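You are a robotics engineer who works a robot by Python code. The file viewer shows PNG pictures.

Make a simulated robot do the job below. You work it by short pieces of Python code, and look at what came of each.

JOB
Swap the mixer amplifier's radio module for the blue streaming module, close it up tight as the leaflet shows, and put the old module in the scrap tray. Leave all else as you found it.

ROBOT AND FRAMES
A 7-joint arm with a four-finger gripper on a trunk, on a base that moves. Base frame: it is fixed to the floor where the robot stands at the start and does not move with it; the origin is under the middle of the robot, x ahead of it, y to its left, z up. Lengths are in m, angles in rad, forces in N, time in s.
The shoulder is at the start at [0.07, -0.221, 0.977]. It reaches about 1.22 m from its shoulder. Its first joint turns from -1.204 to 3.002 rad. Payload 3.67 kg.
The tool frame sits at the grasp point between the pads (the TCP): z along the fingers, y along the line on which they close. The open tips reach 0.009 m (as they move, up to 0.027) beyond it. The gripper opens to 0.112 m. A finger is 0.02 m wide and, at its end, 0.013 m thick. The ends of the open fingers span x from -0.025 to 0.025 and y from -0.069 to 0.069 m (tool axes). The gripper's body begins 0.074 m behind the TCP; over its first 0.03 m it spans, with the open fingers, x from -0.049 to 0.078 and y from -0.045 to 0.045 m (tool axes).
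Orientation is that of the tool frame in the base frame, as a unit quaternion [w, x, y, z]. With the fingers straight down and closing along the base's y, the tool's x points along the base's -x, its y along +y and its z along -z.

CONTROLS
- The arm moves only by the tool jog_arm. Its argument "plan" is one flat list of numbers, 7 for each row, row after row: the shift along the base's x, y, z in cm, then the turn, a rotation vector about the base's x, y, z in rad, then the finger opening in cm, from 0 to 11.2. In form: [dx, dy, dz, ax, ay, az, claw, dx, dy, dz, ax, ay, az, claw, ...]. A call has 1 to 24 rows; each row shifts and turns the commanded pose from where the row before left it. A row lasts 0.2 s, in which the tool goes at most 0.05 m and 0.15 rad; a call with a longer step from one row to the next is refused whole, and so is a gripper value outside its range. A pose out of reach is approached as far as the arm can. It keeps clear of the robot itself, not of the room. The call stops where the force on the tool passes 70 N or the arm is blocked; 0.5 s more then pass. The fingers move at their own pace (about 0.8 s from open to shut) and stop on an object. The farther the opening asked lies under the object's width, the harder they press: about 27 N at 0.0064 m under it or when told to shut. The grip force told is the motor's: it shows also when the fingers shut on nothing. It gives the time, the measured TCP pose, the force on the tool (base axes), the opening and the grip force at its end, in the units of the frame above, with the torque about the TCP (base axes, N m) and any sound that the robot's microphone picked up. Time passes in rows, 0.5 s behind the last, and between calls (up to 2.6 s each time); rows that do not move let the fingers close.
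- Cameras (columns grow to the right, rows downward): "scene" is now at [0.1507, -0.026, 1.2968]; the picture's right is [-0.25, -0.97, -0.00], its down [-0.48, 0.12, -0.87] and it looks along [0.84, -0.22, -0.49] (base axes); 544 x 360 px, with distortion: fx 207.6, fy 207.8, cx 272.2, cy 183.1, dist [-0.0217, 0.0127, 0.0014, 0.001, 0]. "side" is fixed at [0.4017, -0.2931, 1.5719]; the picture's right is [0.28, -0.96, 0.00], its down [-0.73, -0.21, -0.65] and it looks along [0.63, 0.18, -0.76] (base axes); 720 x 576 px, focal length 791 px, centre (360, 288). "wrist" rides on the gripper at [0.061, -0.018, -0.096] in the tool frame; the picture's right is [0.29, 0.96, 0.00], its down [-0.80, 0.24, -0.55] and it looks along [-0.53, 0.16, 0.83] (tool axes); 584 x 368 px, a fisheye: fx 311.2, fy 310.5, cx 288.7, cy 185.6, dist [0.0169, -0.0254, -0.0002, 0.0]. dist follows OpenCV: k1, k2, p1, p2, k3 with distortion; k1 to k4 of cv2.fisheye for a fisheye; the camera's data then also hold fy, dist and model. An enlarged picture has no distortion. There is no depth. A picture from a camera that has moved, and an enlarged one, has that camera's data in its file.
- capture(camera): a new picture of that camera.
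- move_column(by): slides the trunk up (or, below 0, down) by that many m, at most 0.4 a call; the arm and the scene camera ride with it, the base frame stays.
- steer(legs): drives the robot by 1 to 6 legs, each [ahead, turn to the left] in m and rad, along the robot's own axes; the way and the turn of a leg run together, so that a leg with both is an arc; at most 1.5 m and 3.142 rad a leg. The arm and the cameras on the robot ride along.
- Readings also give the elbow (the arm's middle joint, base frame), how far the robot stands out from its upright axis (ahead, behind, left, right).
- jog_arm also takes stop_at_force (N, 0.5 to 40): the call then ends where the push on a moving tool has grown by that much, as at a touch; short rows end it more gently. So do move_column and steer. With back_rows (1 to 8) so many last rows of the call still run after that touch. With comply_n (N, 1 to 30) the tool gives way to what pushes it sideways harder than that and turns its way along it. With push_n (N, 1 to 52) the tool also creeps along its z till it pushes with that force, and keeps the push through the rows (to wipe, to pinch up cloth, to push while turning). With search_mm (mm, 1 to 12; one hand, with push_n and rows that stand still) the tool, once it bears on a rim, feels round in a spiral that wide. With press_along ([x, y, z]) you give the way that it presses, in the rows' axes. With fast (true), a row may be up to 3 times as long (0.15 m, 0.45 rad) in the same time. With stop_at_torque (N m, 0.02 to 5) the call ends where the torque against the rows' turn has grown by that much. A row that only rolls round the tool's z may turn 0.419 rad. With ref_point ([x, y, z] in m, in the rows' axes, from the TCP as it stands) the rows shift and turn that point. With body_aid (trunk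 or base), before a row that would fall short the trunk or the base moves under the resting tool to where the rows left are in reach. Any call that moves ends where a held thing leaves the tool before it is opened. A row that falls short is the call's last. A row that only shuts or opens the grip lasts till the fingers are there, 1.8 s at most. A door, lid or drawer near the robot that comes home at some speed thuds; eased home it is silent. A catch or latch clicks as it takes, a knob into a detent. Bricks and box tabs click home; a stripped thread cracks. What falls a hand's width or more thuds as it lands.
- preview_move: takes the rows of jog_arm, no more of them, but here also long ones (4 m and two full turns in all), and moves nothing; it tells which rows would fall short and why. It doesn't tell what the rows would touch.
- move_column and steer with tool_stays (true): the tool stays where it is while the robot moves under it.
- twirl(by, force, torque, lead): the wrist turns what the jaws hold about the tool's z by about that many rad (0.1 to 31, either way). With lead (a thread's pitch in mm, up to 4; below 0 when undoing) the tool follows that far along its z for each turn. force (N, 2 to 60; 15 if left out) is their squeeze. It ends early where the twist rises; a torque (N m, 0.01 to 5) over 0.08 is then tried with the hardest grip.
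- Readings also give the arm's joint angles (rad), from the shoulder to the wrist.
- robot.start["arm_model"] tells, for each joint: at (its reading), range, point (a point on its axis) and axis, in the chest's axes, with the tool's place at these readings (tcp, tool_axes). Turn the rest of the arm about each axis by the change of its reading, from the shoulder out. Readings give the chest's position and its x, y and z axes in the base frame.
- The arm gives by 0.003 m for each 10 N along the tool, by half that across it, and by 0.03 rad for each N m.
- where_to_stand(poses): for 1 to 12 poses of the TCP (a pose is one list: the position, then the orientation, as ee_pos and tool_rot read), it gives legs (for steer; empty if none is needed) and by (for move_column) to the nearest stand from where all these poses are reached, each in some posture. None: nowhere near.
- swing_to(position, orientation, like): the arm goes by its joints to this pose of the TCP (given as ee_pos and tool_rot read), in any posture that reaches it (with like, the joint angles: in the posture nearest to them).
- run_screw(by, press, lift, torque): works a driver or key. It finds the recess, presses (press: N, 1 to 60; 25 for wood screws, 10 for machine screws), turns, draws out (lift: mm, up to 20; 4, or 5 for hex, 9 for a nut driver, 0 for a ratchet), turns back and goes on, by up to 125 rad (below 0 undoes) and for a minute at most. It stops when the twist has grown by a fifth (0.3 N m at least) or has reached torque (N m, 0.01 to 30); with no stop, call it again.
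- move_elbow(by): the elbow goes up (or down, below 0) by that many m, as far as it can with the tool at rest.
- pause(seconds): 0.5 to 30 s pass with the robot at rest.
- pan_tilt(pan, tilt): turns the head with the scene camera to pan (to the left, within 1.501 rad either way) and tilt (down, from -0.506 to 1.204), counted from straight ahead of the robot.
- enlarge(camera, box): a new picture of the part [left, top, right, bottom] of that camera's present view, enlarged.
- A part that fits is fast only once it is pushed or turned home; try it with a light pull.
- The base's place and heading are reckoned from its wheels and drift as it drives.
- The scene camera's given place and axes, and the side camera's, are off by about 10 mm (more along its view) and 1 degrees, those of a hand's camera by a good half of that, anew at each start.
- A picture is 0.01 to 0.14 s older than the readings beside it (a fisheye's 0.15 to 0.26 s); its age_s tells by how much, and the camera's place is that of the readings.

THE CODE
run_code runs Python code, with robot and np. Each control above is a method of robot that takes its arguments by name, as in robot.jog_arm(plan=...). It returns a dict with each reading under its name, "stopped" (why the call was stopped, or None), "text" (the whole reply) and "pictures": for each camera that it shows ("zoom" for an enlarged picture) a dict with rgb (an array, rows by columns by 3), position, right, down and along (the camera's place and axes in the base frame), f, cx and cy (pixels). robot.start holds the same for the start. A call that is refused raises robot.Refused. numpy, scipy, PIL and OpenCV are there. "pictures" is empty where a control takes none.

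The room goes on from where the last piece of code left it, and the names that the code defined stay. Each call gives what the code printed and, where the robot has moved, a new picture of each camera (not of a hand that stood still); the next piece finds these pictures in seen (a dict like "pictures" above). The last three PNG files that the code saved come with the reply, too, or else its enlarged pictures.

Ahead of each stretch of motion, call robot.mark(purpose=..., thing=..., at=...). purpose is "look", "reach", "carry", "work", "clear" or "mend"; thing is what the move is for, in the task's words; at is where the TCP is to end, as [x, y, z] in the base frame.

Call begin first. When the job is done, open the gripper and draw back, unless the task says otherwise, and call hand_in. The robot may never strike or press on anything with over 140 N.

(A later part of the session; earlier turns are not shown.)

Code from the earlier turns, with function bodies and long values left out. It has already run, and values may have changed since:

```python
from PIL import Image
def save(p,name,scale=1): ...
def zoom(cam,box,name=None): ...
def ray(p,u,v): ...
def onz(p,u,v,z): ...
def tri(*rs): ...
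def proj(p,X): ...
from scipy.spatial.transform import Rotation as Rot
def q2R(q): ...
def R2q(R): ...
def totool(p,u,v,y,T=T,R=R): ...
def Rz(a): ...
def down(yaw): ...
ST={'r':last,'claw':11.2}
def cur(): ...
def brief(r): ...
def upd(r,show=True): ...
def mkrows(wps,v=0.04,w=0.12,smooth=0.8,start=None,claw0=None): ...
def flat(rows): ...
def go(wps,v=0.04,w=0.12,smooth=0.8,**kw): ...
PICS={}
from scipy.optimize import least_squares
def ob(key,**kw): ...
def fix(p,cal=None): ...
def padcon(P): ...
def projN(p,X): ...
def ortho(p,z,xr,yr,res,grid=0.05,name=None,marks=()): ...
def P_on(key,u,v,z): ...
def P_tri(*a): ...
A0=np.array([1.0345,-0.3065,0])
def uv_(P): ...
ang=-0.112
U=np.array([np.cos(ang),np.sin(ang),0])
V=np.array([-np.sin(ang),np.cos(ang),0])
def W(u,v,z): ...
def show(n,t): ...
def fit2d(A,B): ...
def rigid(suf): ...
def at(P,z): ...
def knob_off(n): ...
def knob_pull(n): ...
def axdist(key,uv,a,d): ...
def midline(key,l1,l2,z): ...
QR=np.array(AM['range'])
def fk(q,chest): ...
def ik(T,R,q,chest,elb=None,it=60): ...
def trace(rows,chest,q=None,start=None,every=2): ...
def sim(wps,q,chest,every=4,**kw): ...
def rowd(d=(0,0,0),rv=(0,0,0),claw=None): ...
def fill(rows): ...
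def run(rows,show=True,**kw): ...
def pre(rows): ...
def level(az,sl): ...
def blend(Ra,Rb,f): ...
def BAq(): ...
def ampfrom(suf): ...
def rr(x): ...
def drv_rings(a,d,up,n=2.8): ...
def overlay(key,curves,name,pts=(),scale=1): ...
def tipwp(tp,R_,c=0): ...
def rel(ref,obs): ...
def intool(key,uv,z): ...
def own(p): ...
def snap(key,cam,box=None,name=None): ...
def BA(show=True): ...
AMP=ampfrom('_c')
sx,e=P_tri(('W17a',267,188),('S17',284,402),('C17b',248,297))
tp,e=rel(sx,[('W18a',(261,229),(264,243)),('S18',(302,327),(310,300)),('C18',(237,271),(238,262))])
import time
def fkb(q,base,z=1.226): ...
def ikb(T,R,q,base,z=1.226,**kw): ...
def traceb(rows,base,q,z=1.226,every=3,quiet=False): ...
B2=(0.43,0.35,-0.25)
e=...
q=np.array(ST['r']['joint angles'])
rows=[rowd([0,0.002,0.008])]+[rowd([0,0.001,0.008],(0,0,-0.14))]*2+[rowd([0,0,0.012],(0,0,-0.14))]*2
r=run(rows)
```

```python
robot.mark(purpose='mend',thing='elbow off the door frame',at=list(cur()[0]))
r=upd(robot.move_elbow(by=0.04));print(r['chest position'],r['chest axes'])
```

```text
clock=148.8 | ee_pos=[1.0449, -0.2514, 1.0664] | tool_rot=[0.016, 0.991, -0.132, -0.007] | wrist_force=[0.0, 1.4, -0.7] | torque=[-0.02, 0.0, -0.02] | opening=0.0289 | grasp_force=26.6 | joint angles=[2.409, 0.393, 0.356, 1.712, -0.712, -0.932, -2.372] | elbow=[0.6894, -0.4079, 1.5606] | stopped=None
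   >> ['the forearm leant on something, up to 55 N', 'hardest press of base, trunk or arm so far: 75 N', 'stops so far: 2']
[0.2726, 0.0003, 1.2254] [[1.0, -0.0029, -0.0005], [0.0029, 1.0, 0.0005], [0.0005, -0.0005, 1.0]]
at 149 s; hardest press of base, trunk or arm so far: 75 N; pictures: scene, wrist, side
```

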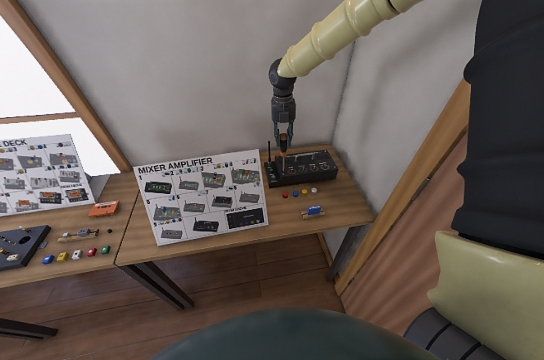

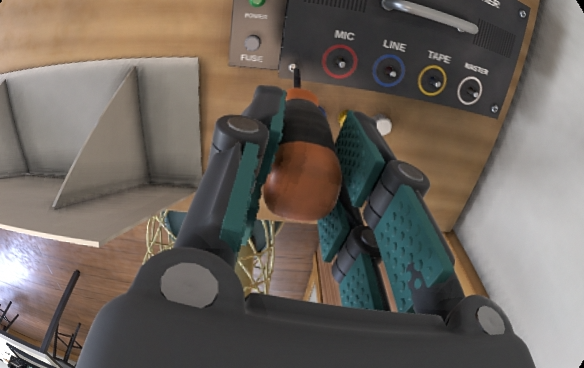

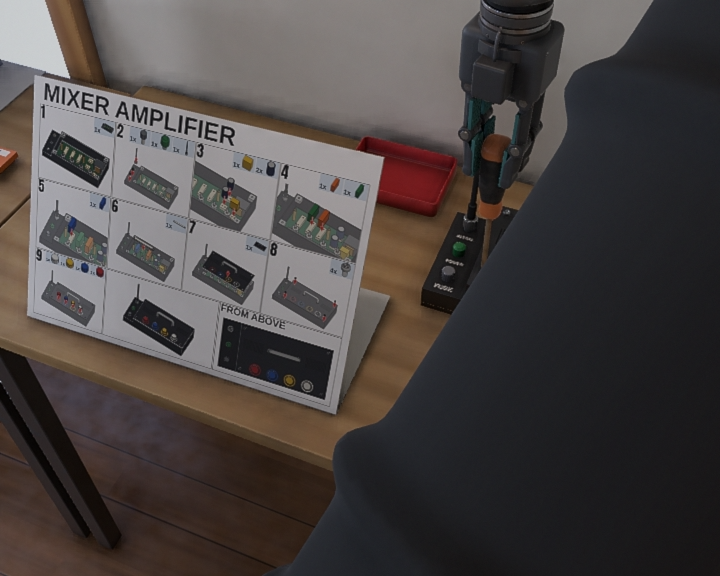

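```python
T,R=cur();q=np.array(ST['r']['joint angles'])
RU=down(0.75)
rows=mkrows([(T+[0,0,0.04],blend(R,RU,0.15),0),(np.array([0.93,-0.25,1.22]),RU,0)],v=0.04,w=0.14)
print(len(rows));pre(rows);q2,mv=traceb(rows,(0.27,0,0),q);print(mv)
assert mv>-0.16
robot.mark(purpose='mend',thing='stand further left, to give the elbow room',at=[1.008,-0.055,1.32])
run(rows)
r=upd(robot.move_column(by=0.10))
```

```text
17
every row is in reach
1 [ 2.42  0.38  0.35  1.71 -0.69 -0.94 -2.32] elb uvz [-0.34 -0.14  1.57] wr [0.01 0.07 1.3 ] [] 0.0
4 [ 2.51  0.33  0.28  1.72 -0.56 -0.95 -2.01] elb uvz [-0.36 -0.12  1.6 ] wr [-0.    0.06  1.34] [] 0.0
7 [ 2.59  0.27  0.2   1.78 -0.44 -0.92 -1.69] elb uvz [-0.39 -0.09  1.64] wr [-0.03  0.06  1.36] [] 0.0
10 [ 2.68  0.2   0.12  1.83 -0.31 -0.9  -1.4 ] elb uvz [-0.43 -0.06  1.67] wr [-0.05  0.05  1.39] [] 0.0
13 [ 2.75  0.12  0.05  1.88 -0.17 -0.89 -1.11] elb uvz [-0.47 -0.03  1.69] wr [-0.08  0.05  1.41] [] 0.0
16 [ 2.83  0.03 -0.03  1.93 -0.02 -0.9  -0.84] elb uvz [-0.5   0.01  1.71] wr [-0.11  0.05  1.44] [] 0.0
17 [ 2.84  0.01 -0.04  1.93  0.   -0.9  -0.8 ] elb uvz [-0.51  0.02  1.71] wr [-0.11  0.05  1.44] [] 0.0
-0.13660573775641777
clock=153.4 | ee_pos=[0.9301, -0.249, 1.2189] | tool_rot=[0.001, -0.368, 0.93, 0.002] | wrist_force=[-0.2, -0.6, -0.8] | torque=[0.0, 0.02, 0.0] | opening=0.0289 | grasp_force=26.7 | joint angles=[2.838, 0.012, -0.044, 1.936, 0.007, -0.904, -0.806] | elbow=[0.5295, -0.2293, 1.7124] | stopped=None
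   >> ["joints allow a turn about the tool's z of: [1.047, -2.967]", 'hardest press of base, trunk or arm so far: 75 N', 'stops so far: 2']
clock=155.2 | ee_pos=[0.93, -0.2484, 1.3193] | tool_rot=[0.0, -0.368, 0.93, 0.003] | wrist_force=[0.5, 0.3, -0.4] | torque=[0.02, 0.01, -0.02] | opening=0.0289 | grasp_force=26.6 | joint angles=[2.836, 0.007, -0.047, 1.936, 0.014, -0.904, -0.813] | elbow=[0.5326, -0.2278, 1.8111] | stopped=None
   >> ['hardest press of base, trunk or arm so far: 75 N', 'stops so far: 2']
at 155 s; hardest press of base, trunk or arm so far: 75 N; pictures: scene, wrist, side
```

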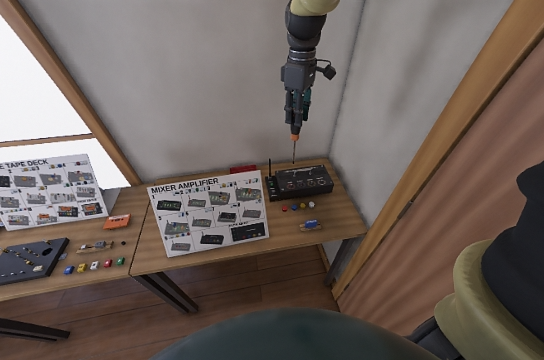

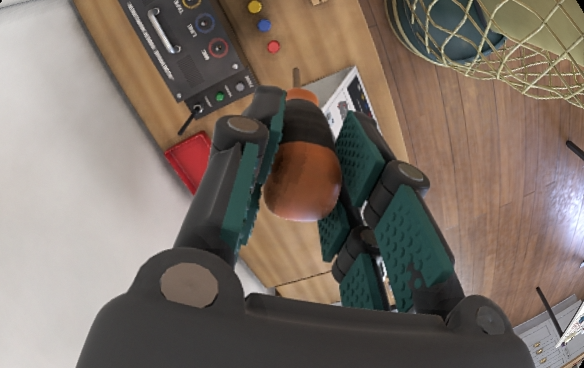

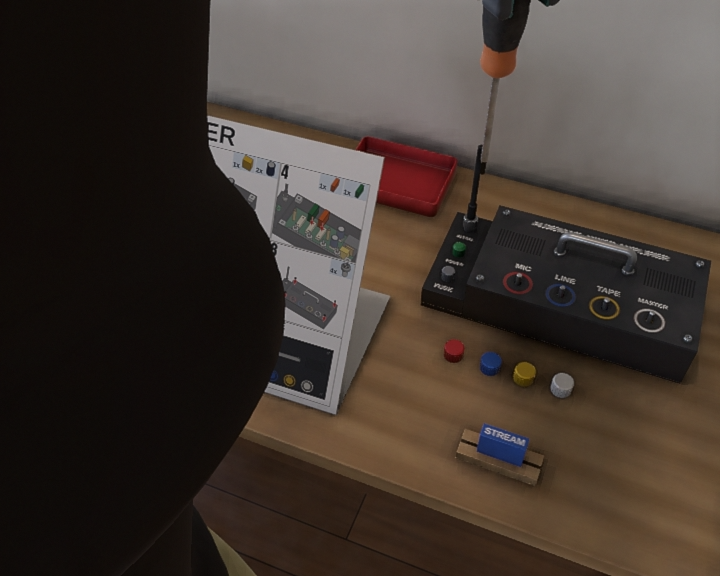

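```python
r=upd(robot.steer(legs=[[0.0,1.145],[0.385,0.0],[0.0,-1.39]]));print(r['robot x, y, heading'],r['chest position'])
r=upd(robot.pan_tilt(pan=-0.6,tilt=0.78))
```

```text
clock=164.1 | ee_pos=[0.9941, -0.0656, 1.3191] | tool_rot=[-0.002, -0.244, 0.97, 0.0] | wrist_force=[-0.2, 1.1, -1.3] | torque=[-0.05, 0.01, -0.02] | opening=0.0289 | grasp_force=26.4 | joint angles=[2.834, 0.003, -0.045, 1.932, 0.01, -0.906, -0.81] | elbow=[0.6143, 0.0598, 1.8107] | stopped=None
   >> ['hardest press of base, trunk or arm so far: 75 N', 'stops so far: 2']
[0.424, 0.3457, -0.269] [0.4228, 0.346, 1.3262]
clock=165.3 | ee_pos=[0.9939, -0.0659, 1.3191] | tool_rot=[-0.001, -0.244, 0.97, 0.0] | wrist_force=[-0.3, 0.3, -1.1] | torque=[0.0, 0.01, -0.04] | opening=0.0289 | grasp_force=26.6 | joint angles=[2.834, 0.003, -0.047, 1.932, 0.01, -0.906, -0.81] | elbow=[0.6135, 0.0629, 1.8128] | stopped=None
   >> ['hardest press of base, trunk or arm so far: 75 N', 'stops so far: 2']
at 165 s; hardest press of base, trunk or arm so far: 75 N; pictures: scene, wrist, side
```

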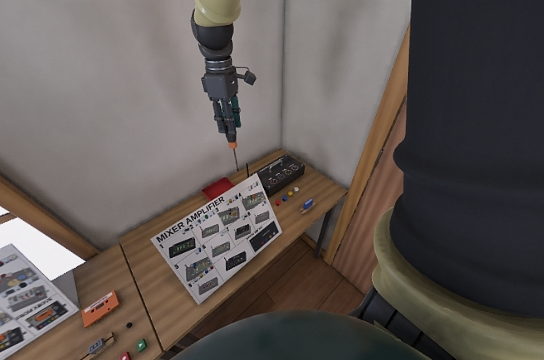

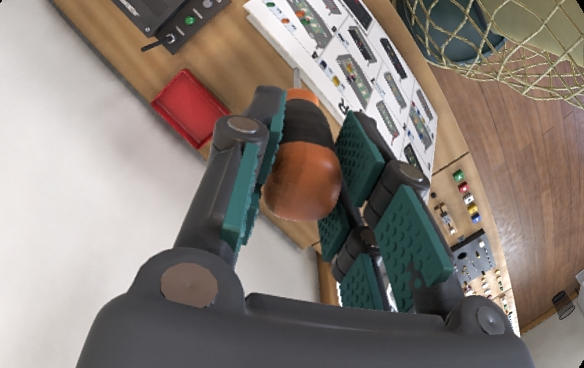

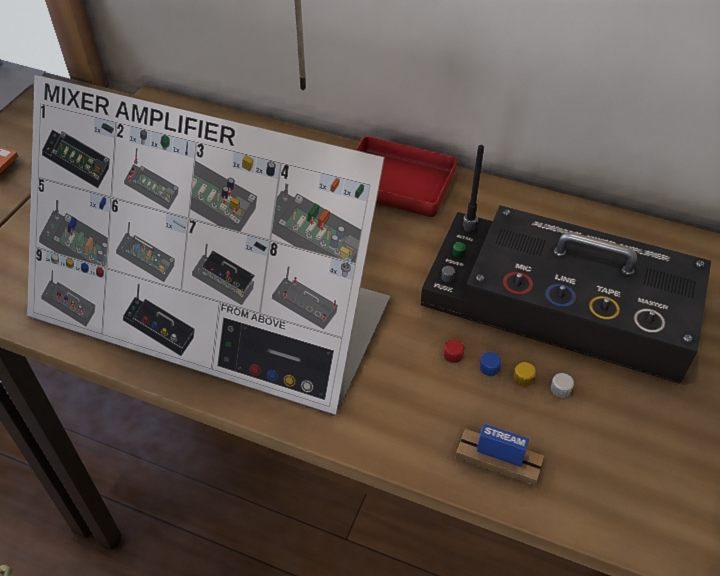

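```python
snap('C20','scene',[245,140,325,220],'a.png');snap('W20','wrist',[100,0,240,70],'b.png');snap('S20','side',[450,190,720,400],'c.png');0
```

```text
at 165 s; hardest press of base, trunk or arm so far: 75 N; pictures: a.png, b.png, c.png
```

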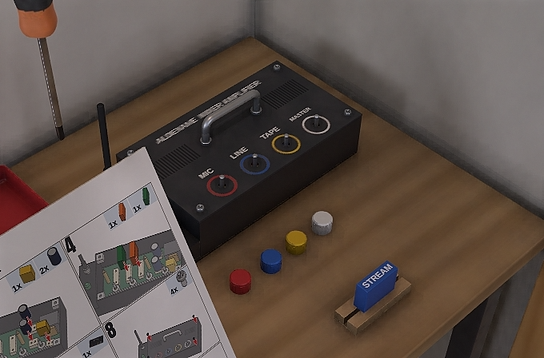

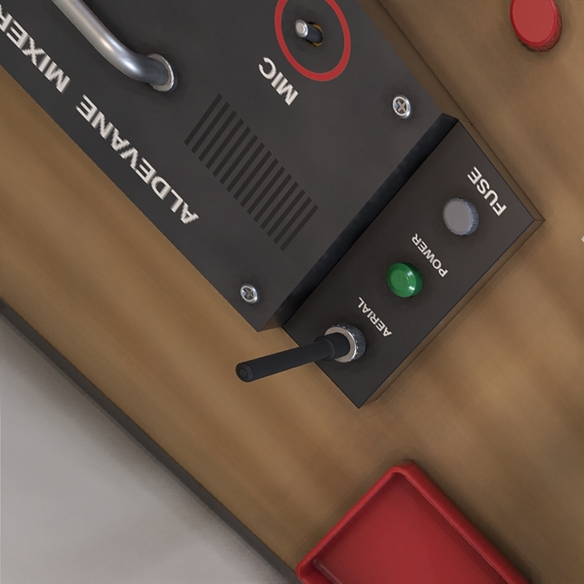

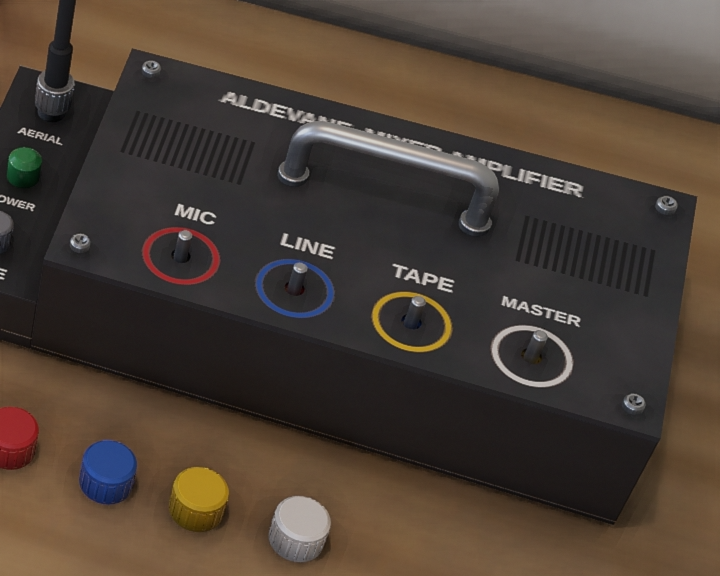

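```python
AMPb=ampfrom('_b');A0b,Ub,Vb=A0.copy(),U.copy(),V.copy();angb=ang
print('amp unmoved in side view?',[(n,np.round(projN(PICS['S20'],AMPb[n])-uv,1)) for n,uv in [('lBL',(132,49)),('lBR',(697,197)),('lFR',(660,439)),('sBR',(667,202)),('sFL',(80,240))]])
REG=[]
def reg(key,**kw):
    for n,uv in kw.items(): REG.append((key,n,np.array(uv,float)))
GX={'th':0,'t':np.zeros(3)}
def G_(P): return Rz(GX['th'])@(np.array(P)-AMPb['sFL'])+AMPb['sFL']+GX['t']
def register():
    global A0,U,V,ang,AMP
    keys=sorted({tuple(PICS[k]['position']) for k,n,uv in REG})
    def rr(x):
        o=[]
        for k,n,uv in REG:
            P=Rz(x[0])@(AMPb[n]-AMPb['sFL'])+AMPb['sFL']+x[1:4];i=keys.index(tuple(PICS[k]['position']))
            o+=list((projN(PICS[k],P+x[4+3*i:7+3*i])-uv)/1.5)
        for i,kk in enumerate(keys): o+=list(x[4+3*i:7+3*i]/(0.003 if kk[2]>1.55 else 0.0009))
        o+=[x[3]/0.0015]
        return np.array(o)
    s=least_squares(rr,np.zeros(4+3*len(keys)),x_scale=0.001);GX['th']=s.x[0];GX['t']=s.x[1:4];print('reg',s.x,'cost',s.cost)
    AMP={n:G_(P) for n,P in AMPb.items()};A0=at(G_(A0b),0);U=Rz(GX['th'])@Ub;V=Rz(GX['th'])@Vb;ang=angb+GX['th']
_fix=fix
def fix(p,cal=None):
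    q=_fix(p,cal)
    if p['cam']=='side' and cal is None:
        q['position']=G_(q['position'])
        for k in('right','down','along'): q[k]=Rz(GX['th'])@q[k]
    return q
reg('W20',sBL=(249,294),lBL=(258,332),fuse=(458,215),dBL=(359,408),v1=(317,210),v2=(287,249),v3=(184,140),v4=(217,94))
reg('C20',sFR=(347,111),sBR=(277,66),lBR=(276,59),lFR=(363,114),sFL=(200,206))
register()
B2=tuple(ST['r']['robot x, y, heading']);ZC=1.326
print(AMP['sFL'],intool('W20',projN(PICS['W20'],AMP['sFL']),0.194))
snap('W20t','wrist',[265,45,325,105],'a.png');0
```

```text
0.0030271769591322362 [0.007 0.048 0.   ]
{'sFL': array([0.0015, 0.053 , 0.8692]), 'sBL': array([0.1262, 0.0535, 0.8693]), 'sFR': array([ 0.0029, -0.1914,  0.8693]), 'sBR': array([ 0.1269, -0.1906,  0.8692]), 'lFL': array([-0.0124,  0.0656,  0.8657]), 'lFR': array([-0.0096, -0.2048,  0.8657])}
amp unmoved in side view? [('lBL', array([ 1.2, -0.2])), ('lBR', array([-0.3,  1.3])), ('lFR', array([-0.5,  0.2])), ('sBR', array([-0.6,  3. ])), ('sFL', array([-0.1,  2. ]))]
reg [-0.0059 -0.0152 -0.0114  0.0001  0.0026  0.0006  0.0015 -0.0002 -0.0001 -0.0001] cost 11.899610980081784
[ 1.0268 -0.2654  0.8693] [ 0.0618 -0.1139  0.194 ]
at 165 s; hardest press of base, trunk or arm so far: 75 N; pictures: a.png
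```

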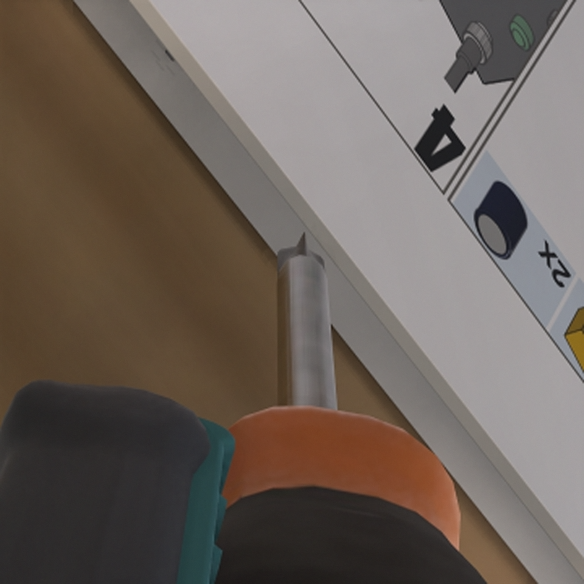

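```python
TIP=intool('W20t',(300,245),0.194);print(TIP)
RK=down(-np.pi/2+ang)
T,R=cur();q=np.array(ST['r']['joint angles'])
tg=at(AMP['sFL'],0.888)
rows=mkrows([tipwp(at(tg,1.10),blend(R,RK,0.55)),tipwp(at(tg,0.98),blend(R,RK,0.85)),tipwp(tg,RK)],v=0.04,w=0.14)
print(len(rows));pre(rows);q2,mv=traceb(rows,B2,q,ZC,every=6);print(mv)
for s_ in (1,): traceb([rowd(rv=(0,0,0.2*s_),claw=0)]*28,B2,q2,ZC,every=7)
robot.mark(purpose='reach',thing='front left screw',at=list(tipwp(tg,RK)[0]))
run(rows)
snap('W21a','wrist',[265,40,325,100],'a.png');snap('S21','side',[455,245,520,297],'b.png');snap('W21b','wrist',[270,10,430,130],'c.png');0
```

```text
[0.0019 0.0006 0.194 ]
17
every row is in reach
1 [ 2.82 -0.   -0.07  1.92  0.03 -0.91 -0.77] elb uvz [-0.44  0.33  1.81] wr [-0.05  0.24  1.54] [] 0.0
7 [ 2.65 -0.03 -0.35  1.74  0.23 -0.97 -0.31] elb uvz [-0.36  0.32  1.77] wr [-0.01  0.1   1.52] [] 0.0
13 [ 2.43 -0.08 -0.51  1.7   0.5  -0.89  0.25] elb uvz [-0.27  0.33  1.7 ] wr [0.   0.05 1.42] [] 0.0
17 [ 2.26 -0.1  -0.53  1.72  0.71 -0.77  0.58] elb uvz [-0.21  0.33  1.63] wr [0.   0.05 1.3 ] [] 0.0
0.3171976602762061
1 [ 2.28 -0.07 -0.5   1.72  0.65 -0.75  0.42] elb uvz [-0.22  0.32  1.64] wr [0.   0.05 1.3 ] [] 0.0
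8 [ 2.37  0.15 -0.27  1.72  0.14 -0.64 -0.59] elb uvz [-0.27  0.22  1.67] wr [0.   0.05 1.3 ] [] 0.0
15 [ 2.41  0.39 -0.05  1.73 -0.41 -0.67 -1.56] elb uvz [-0.32  0.11  1.66] wr [0.   0.05 1.3 ] [] 0.0
22 [ 2.39  0.64  0.19  1.73 -0.86 -0.83 -2.64] elb uvz [-0.37  0.01  1.61] wr [0.   0.05 1.3 ] [] 0.0
28 [ 2.33  0.81  0.39  1.73 -1.08 -0.98 -3.72] elb uvz [-0.4  -0.05  1.56] wr [0.   0.05 1.3 ] [7] 0.0
clock=169.7 | ee_pos=[1.0251, -0.2675, 1.0819] | tool_rot=[0.0, 0.746, 0.666, 0.0] | wrist_force=[0.1, 0.7, -1.7] | torque=[0.0, 0.01, 0.01] | opening=0.0289 | grasp_force=26.6 | joint angles=[2.264, -0.096, -0.529, 1.728, 0.696, -0.761, 0.581] | elbow=[0.8435, 0.0337, 1.6331] | stopped=None
   >> ["joints allow a turn about the tool's z of: [2.618, -4.887]", 'hardest press of base, trunk or arm so far: 75 N', 'stops so far: 2']
at 170 s; hardest press of base, trunk or arm so far: 75 N; pictures: scene, wrist, side, a.png, b.png, c.png
```

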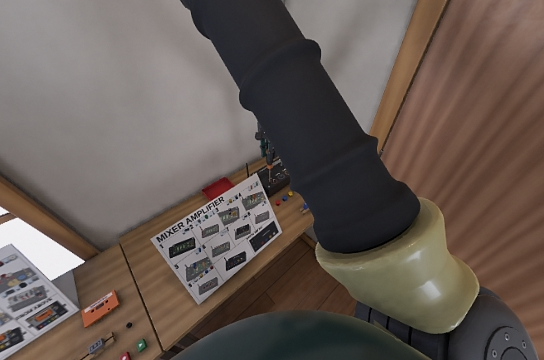

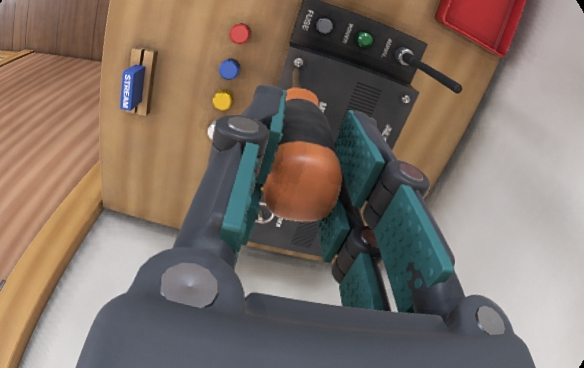

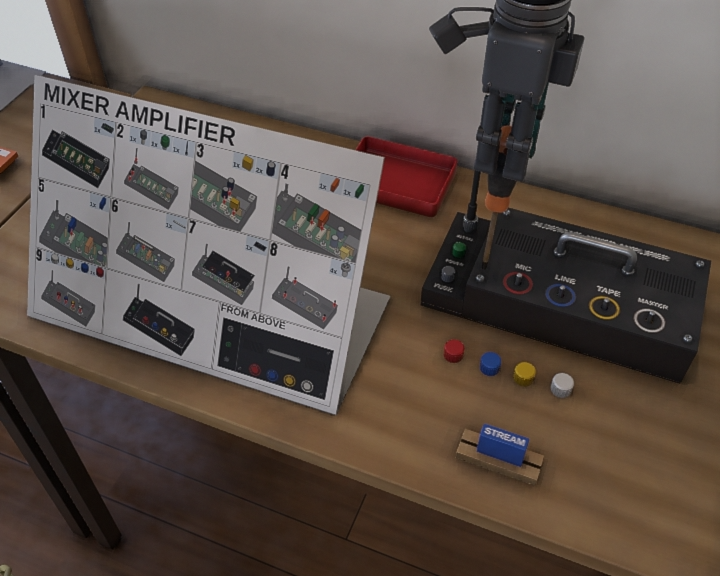

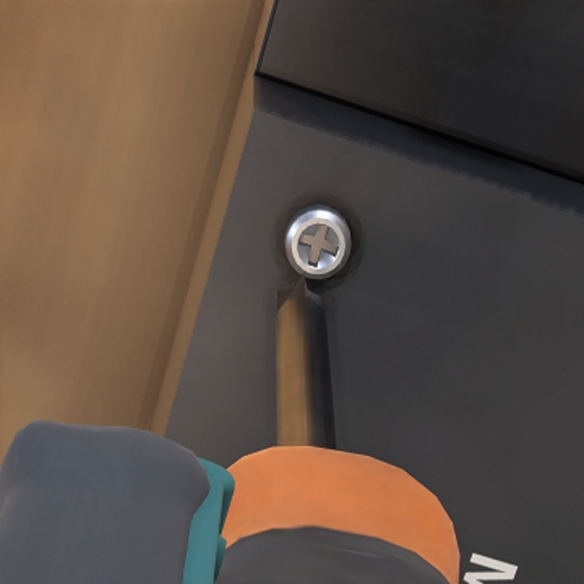

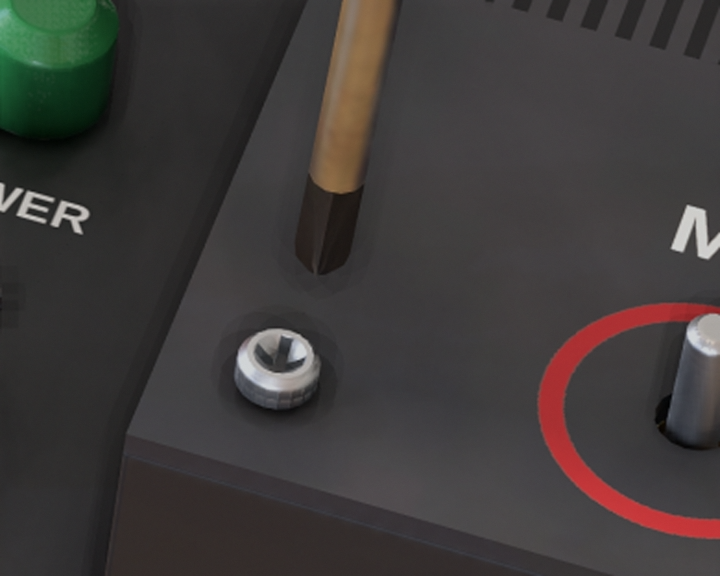

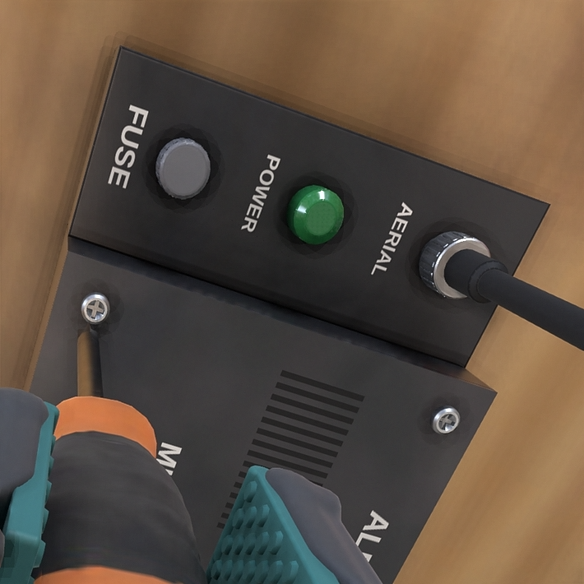

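```python
reg('W21b',sBL=(446,420),lBL=(497,392),fuse=(183,167),dBL=(550,205),v1=(282,371),v2=(365,396));register()
sx=AMP['sFL']+[0,0,0.0004]
tp,e=rel(sx,[('W21a',(318,245),(300,286)),('S21',(281,352),(317,274))]);print(tp-sx,e)
p=PICS['W21a'];TIP=p['R'].T@(tp-p['T']);print(TIP,P_on('W21a',318,245,sx[2])-sx)
d=sx+[0,0,0.005]-tp
run([rowd(d*0.6),rowd(d*0.4)])
snap('S22','side',[455,245,520,297]);snap('W22a','wrist',[265,40,325,100])
def pair(a,b,name='a.png'):
    A=PICS[a]['rgb'];B=PICS[b]['rgb'];h=min(A.shape[0],B.shape[0]);Image.fromarray(np.hstack([A[:h],B[:h]])).save(name)
pair('W22a','S22')
```

```text
reg [-0.0087 -0.0155 -0.0098  0.0009  0.0027  0.0001  0.0017 -0.0002 -0.0011  0.0001 -0.0001  0.0011  0.0001] cost 17.90816694975795
[-0.0023 -0.0024  0.0158] [6.924383705485409e-05, 6.924383705469134e-05]
[0.0006 0.0002 0.1961] [0.0008 0.0006 0.    ]
clock=170.4 | ee_pos=[1.0276, -0.2662, 1.071] | tool_rot=[0.0, 0.746, 0.666, 0.0] | wrist_force=[-0.4, 0.6, -0.8] | torque=[-0.02, 0.05, -0.03] | opening=0.0289 | grasp_force=27.4 | joint angles=[2.248, -0.094, -0.52, 1.724, 0.702, -0.747, 0.583] | elbow=[0.8472, 0.0341, 1.6291] | stopped=None
   >> ["joints allow a turn about the tool's z of: [2.618, -4.887]", 'hardest press of base, trunk or arm so far: 75 N', 'stops so far: 2']
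at 170 s; hardest press of base, trunk or arm so far: 75 N; pictures: scene, wrist, side, a.png
```

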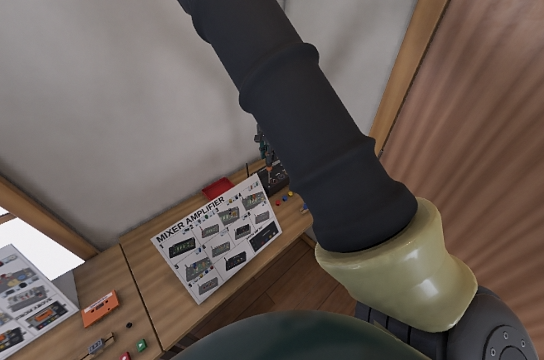

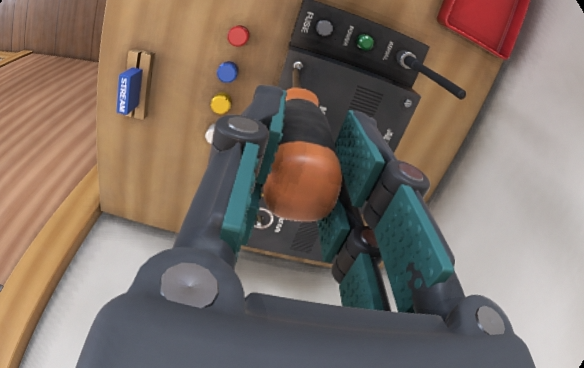

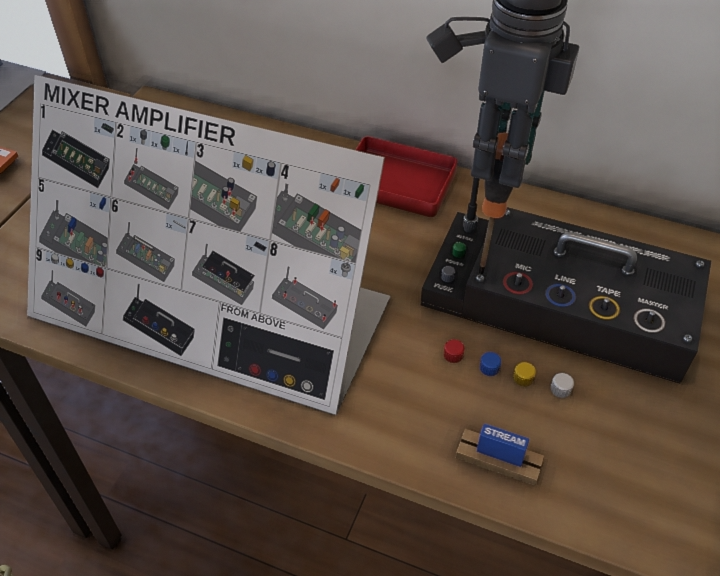

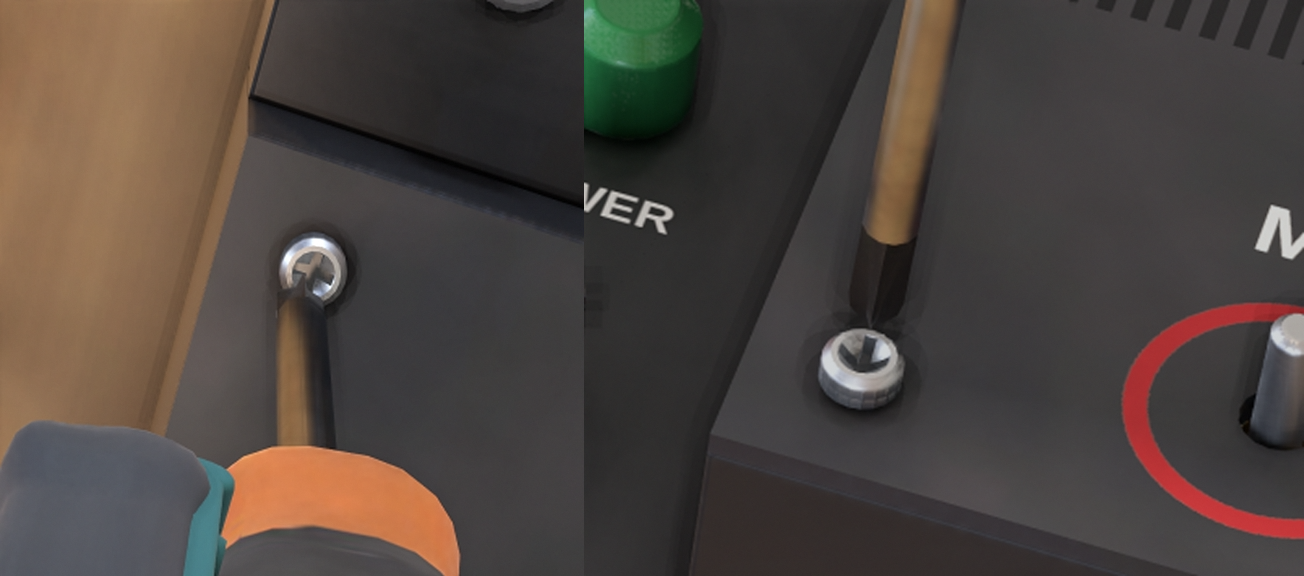

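```python
tp,e=rel(sx,[('W22a',(314,270),(300,286)),('S22',(281,352),(286,324))]);print(tp-sx,e)
d=sx+[0,0,0.0045]-tp
if np.linalg.norm(d[:2])>0.0012: run([rowd(d)])
robot.mark(purpose='work',thing='front left screw: undo',at=list(cur()[0]))
t0=time.time()
r=robot.run_screw(by=-18.85,press=10,lift=4,torque=1.5);upd(r);print(time.time()-t0,uv_(r['elbow']))
snap('S23','side',[455,245,520,297]);snap('W23a','wrist',[265,40,325,100]);pair('W23a','S23')
```

```text
[-0.0019 -0.0005  0.0068] [0.00037952891428026745, 0.00037952891428031505]
clock=170.9 | ee_pos=[1.0289, -0.2655, 1.07] | tool_rot=[0.0, 0.746, 0.666, 0.0] | wrist_force=[-0.7, 0.5, -0.7] | torque=[0.01, 0.0, 0.0] | opening=0.0289 | grasp_force=26.5 | joint angles=[2.244, -0.094, -0.518, 1.721, 0.702, -0.747, 0.585] | elbow=[0.8502, 0.033, 1.6254] | stopped=None
   >> ["joints allow a turn about the tool's z of: [2.618, -4.887]", 'hardest press of base, trunk or arm so far: 75 N', 'stops so far: 2']
clock=207.3 | ee_pos=[1.0293, -0.2764, 1.0593] | tool_rot=[-0.004, -0.663, 0.749, 0.001] | wrist_force=[0.6, -0.4, -0.2] | torque=[-0.01, -0.01, -0.01] | opening=0.0289 | grasp_force=26.3 | joint angles=[2.367, 0.473, 0.019, 1.702, -0.569, -0.7, -1.588] | elbow=[0.7087, -0.2086, 1.6306] | stopped=the bit has left its recess
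   >> ['hardest press of base, trunk or arm so far: 75 N', 'stops so far: 2', 'turned: -2.461', 'stopped: the bit has left its recess']
114.65364718437195 [-0.3206  0.0695  1.6306]
at 207 s; hardest press of base, trunk or arm so far: 75 N; pictures: scene, wrist, side, a.png
```

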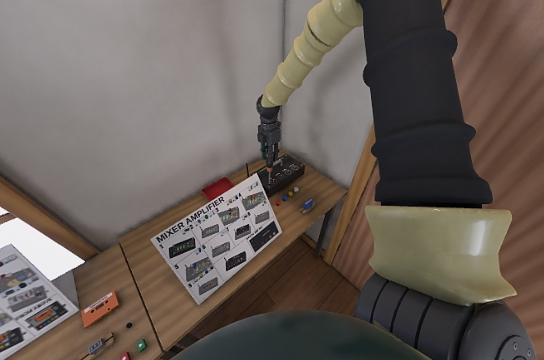

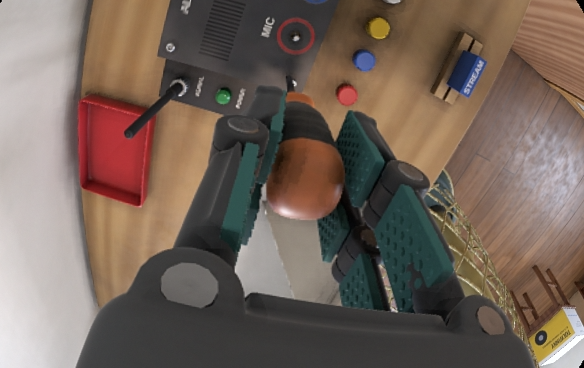

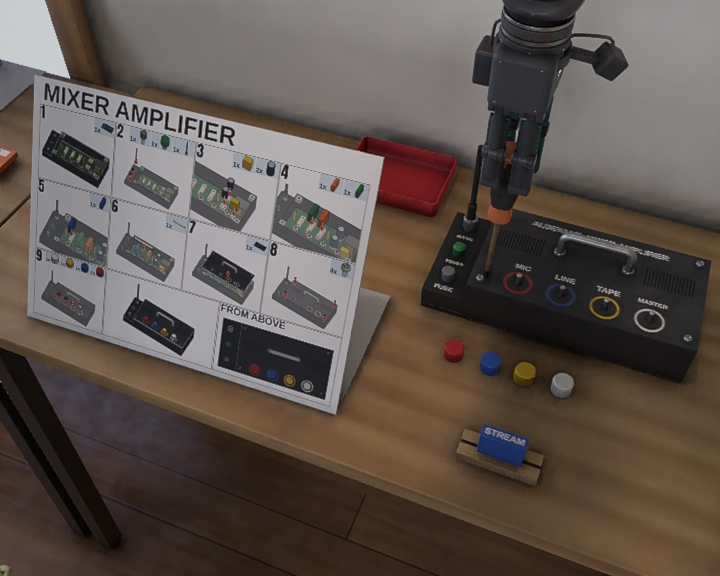

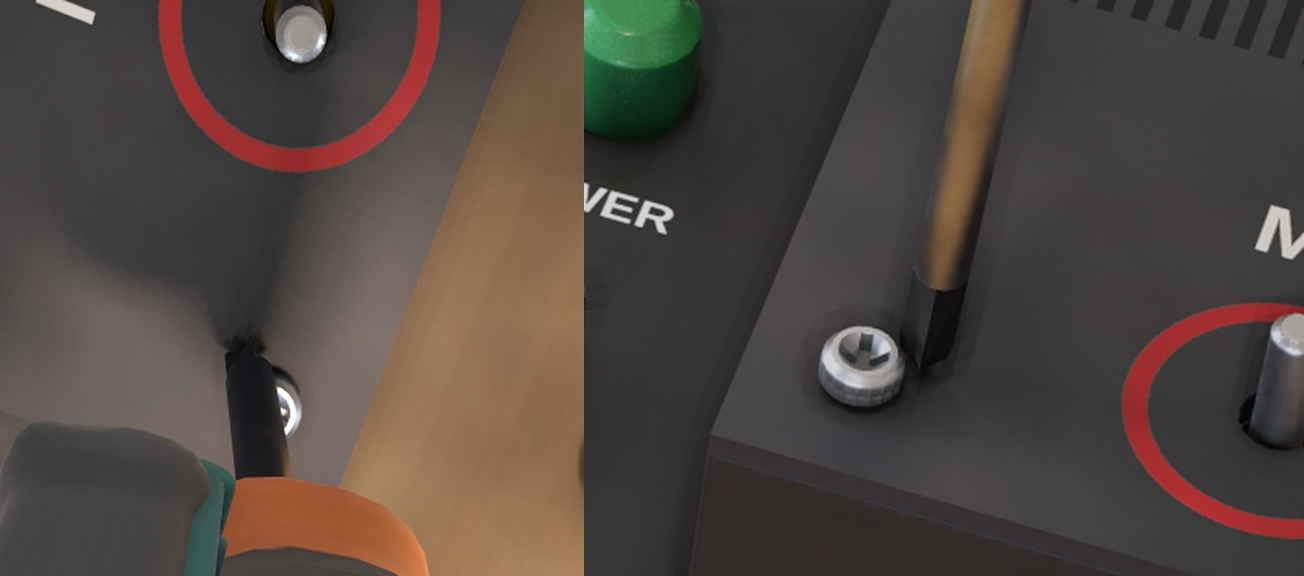

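```python
tp,e=rel(sx,[('W23a',(272,404),(241,345)),('S23',(281,349),(340,370))]);print(tp-sx,e)
p=PICS['W23a'];TIP=p['R'].T@(tp-p['T']);print(TIP)
def Raz(az): return down(np.radians(az)-np.pi)   # tool x at this azimuth
T,R=cur();q=np.array(ST['r']['joint angles']);tg=sx+[0,0,0.012]
az0=np.degrees(np.arctan2(R[1,0],R[0,0]))%360;print(az0)
wps=[tipwp(tp+[0,0,0.012],R)]+[tipwp(tg,Raz(a)) for a in np.linspace(az0-20,-6,8)]
rows=mkrows(wps,v=0.01,w=0.145,smooth=0);print(len(rows));q2,mv=traceb(rows,B2,q,ZC,every=12);print(mv)
robot.mark(purpose='mend',thing='screwdriver: seat it deeper in the hand',at=list(wps[-1][0]))
run(rows)
snap('S24','side',[455,245,520,297]);snap('W24a','wrist',[265,40,325,100]);pair('W24a','S24');snap('S24g','side',[440,80,570,230],'b.png');0
```

```text
[ 0.0048 -0.0059 -0.0064] [0.0006644383050942035, 0.0006644383050942618]
[-0.0057 -0.0021  0.1958]
263.03014669127003
35
1 [ 2.37  0.47  0.02  1.7  -0.57 -0.71 -1.59] elb uvz [-0.32  0.07  1.63] wr [0.01 0.04 1.29] [] 0.0
13 [ 2.38  0.19 -0.24  1.75  0.05 -0.62 -0.45] elb uvz [-0.28  0.2   1.67] wr [-0.    0.06  1.3 ] [] 0.0
25 [ 2.26 -0.11 -0.51  1.73  0.7  -0.75  0.79] elb uvz [-0.21  0.33  1.63] wr [0.   0.06 1.3 ] [] 0.0
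35 [ 2.12 -0.28 -0.75  1.72  1.02 -0.93  1.95] elb uvz [-0.18  0.41  1.57] wr [0.01 0.05 1.3 ] [] 0.0
0.07246339357492435
clock=212.7 | ee_pos=[1.03, -0.2574, 1.0786] | tool_rot=[0.003, 0.762, 0.648, -0.001] | wrist_force=[-0.3, -0.4, 0.2] | torque=[-0.01, -0.02, 0.02] | opening=0.0289 | grasp_force=27.1 | joint angles=[2.276, -0.084, -0.485, 1.737, 0.651, -0.723, 0.679] | elbow=[0.8424, 0.0326, 1.6373] | stopped=None
   >> ["joints allow a turn about the tool's z of: [2.618, -4.887]", 'hardest press of base, trunk or arm so far: 75 N', 'stops so far: 2']
clock=215.5 | ee_pos=[1.0341, -0.266, 1.0789] | tool_rot=[-0.001, 0.999, -0.05, -0.002] | wrist_force=[-0.6, 0.3, -1.0] | torque=[0.02, 0.0, -0.04] | opening=0.0289 | grasp_force=26.9 | joint angles=[2.171, -0.215, -0.67, 1.71, 0.913, -0.874, 2.011] | elbow=[0.8791, 0.0853, 1.5915] | stopped=None
   >> ["joints allow a turn about the tool's z of: [1.047, -6.283]", 'hardest press of base, trunk or arm so far: 75 N', 'stops so far: 2']
at 216 s; hardest press of base, trunk or arm so far: 75 N; pictures: scene, wrist, side, a.png, b.png
```

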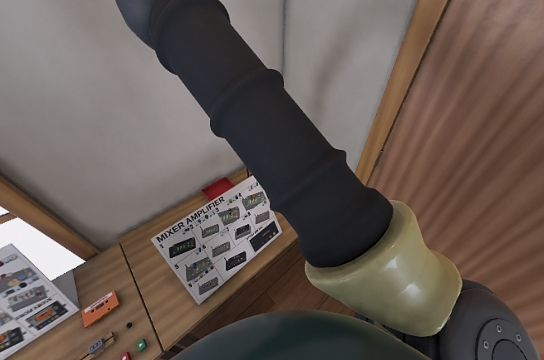

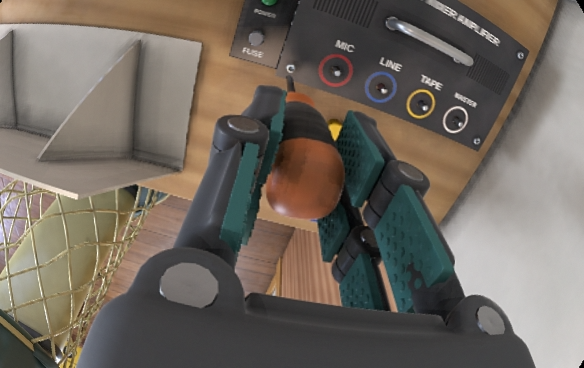

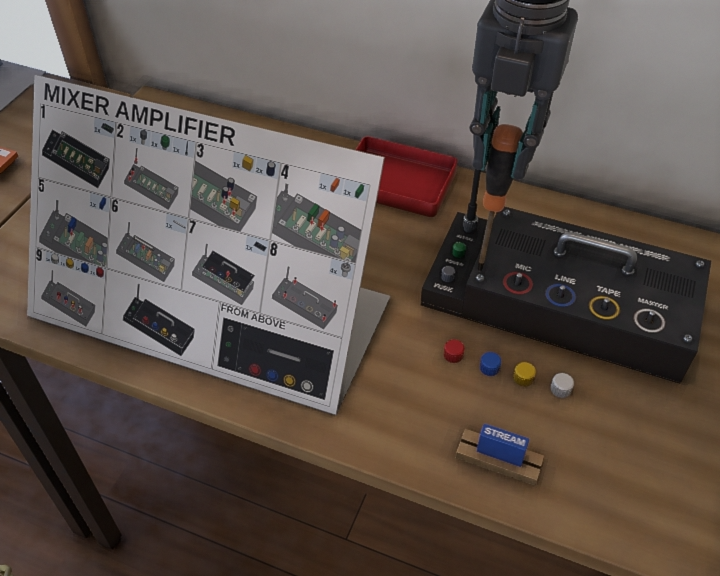

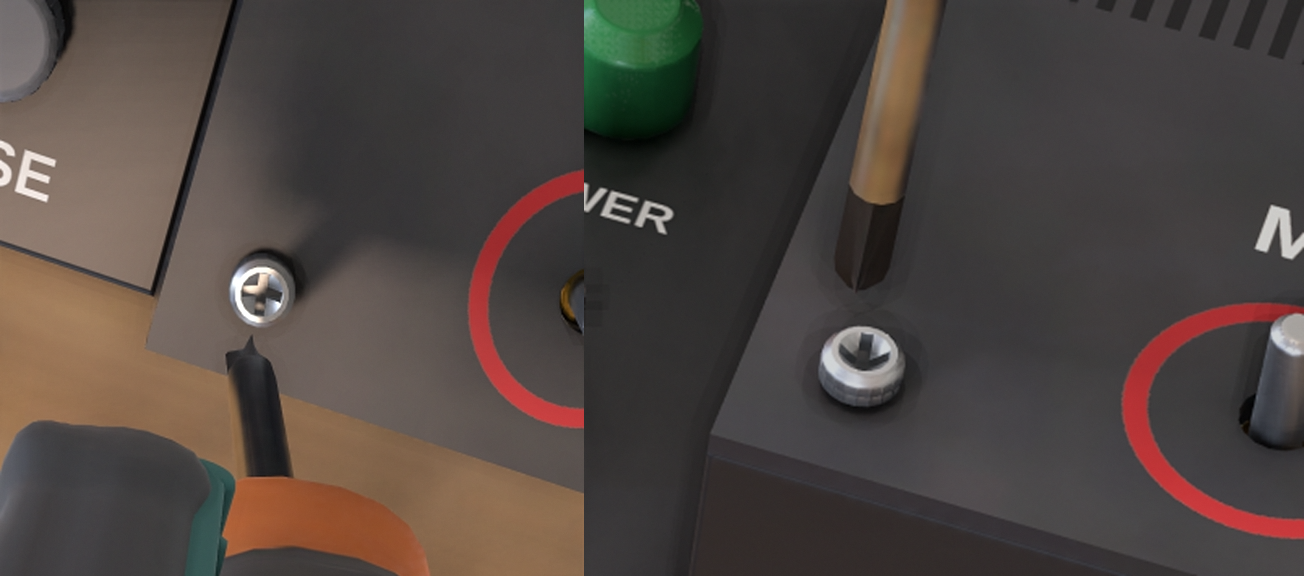

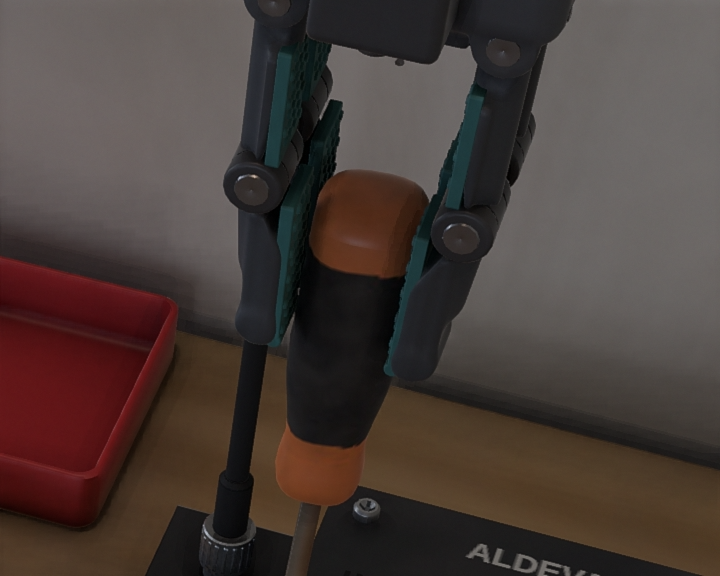

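```python
sx=AMP['sFL']+[0,0,0.0007]
tp,e=rel(sx,[('W24a',(262,294),(246,347)),('S24',(281,349),(272,291))]);print(tp-sx,e)
p=PICS['W24a'];TIP=p['R'].T@(tp-p['T']);print(TIP)
d=sx+[0,0,0.003]-tp
run([rowd(d*0.7),rowd(d*0.3)]+[rowd([0,0,-0.002])]*5,stop_at_force=5)
snap('S25','side',[455,245,520,297]);snap('W25a','wrist',[265,40,325,100]);pair('W25a','S25')
```

```text
[-0.0041  0.0016  0.0132] [0.000177557329127646, 0.00017755732912778856]
[-0.0104 -0.0029  0.1961]
clock=217.7 | ee_pos=[1.0364, -0.2699, 1.0617] | tool_rot=[-0.003, 0.999, -0.049, -0.002] | wrist_force=[-0.6, 1.0, 0.7] | torque=[0.07, 0.03, 0.01] | opening=0.0289 | grasp_force=26.8 | joint angles=[2.147, -0.201, -0.66, 1.691, 0.918, -0.862, 2.011] | elbow=[0.8828, 0.0733, 1.5821] | stopped=stopped in row 7: the force on the tool changed by as much as was asked; the commanded pose now lies on the row's line, as far along as the tool got
   >> ["joints allow a turn about the tool's z of: [1.047, -6.283]", 'hardest press of base, trunk or arm so far: 75 N', 'stops so far: 2', "stopped in row 7: the force on the tool changed by as much as was asked; the commanded pose now lies on the row's line, as far along as the tool got"]
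at 218 s; hardest press of base, trunk or arm so far: 75 N; pictures: scene, wrist, side, a.png
```

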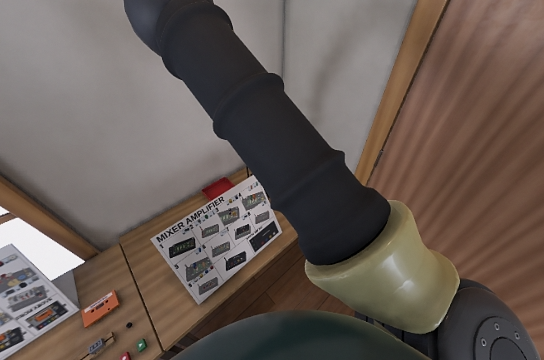

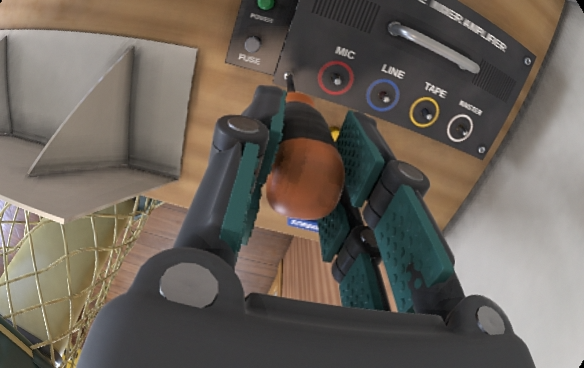

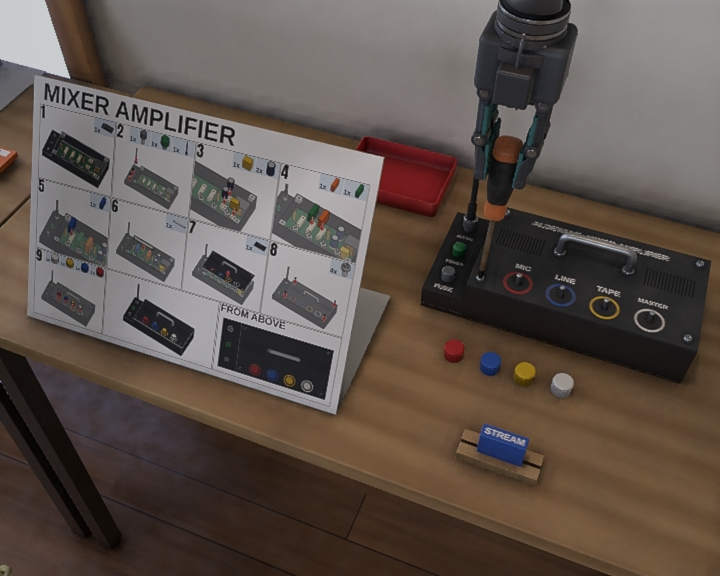

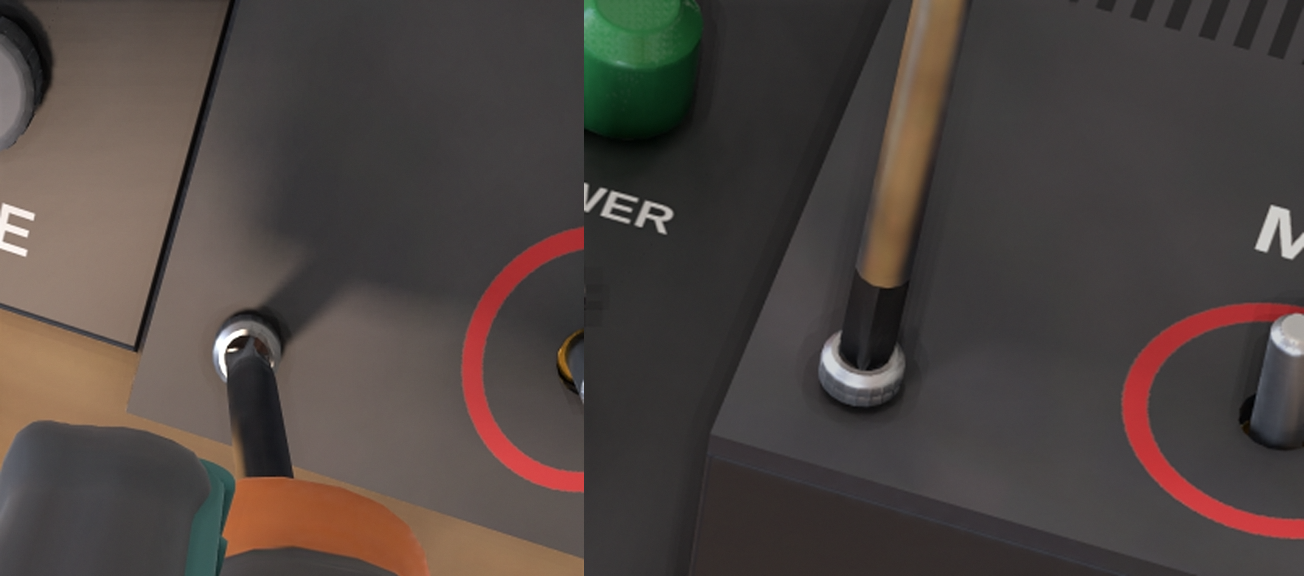

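```python
o=intool('W25a',(247,354),0.193);print(o)
lat=PICS['W25a']['R']@np.array([o[0],o[1],0]);lat[2]=0;print(lat)
r=run([rowd([0,0,-0.003]),rowd(claw=2.55)])
snap('S26g','side',[440,80,570,230],'b.png');0
```

```text
[-0.0081 -0.0036  0.193 ]
[-0.0077  0.0043  0.    ]
clock=218.3 | ee_pos=[1.0361, -0.2694, 1.0617] | tool_rot=[-0.001, 0.999, -0.05, 0.001] | wrist_force=[-0.2, 0.0, 6.2] | torque=[0.09, 0.1, 0.03] | opening=0.0289 | grasp_force=11.2 | joint angles=[2.149, -0.202, -0.66, 1.696, 0.923, -0.855, 2.007] | elbow=[0.8816, 0.0738, 1.5828] | stopped=None
   >> ["joints allow a turn about the tool's z of: [1.047, -6.283]", 'hardest press of base, trunk or arm so far: 75 N', 'stops so far: 2']
at 218 s; hardest press of base, trunk or arm so far: 75 N; pictures: scene, wrist, side, b.png
```

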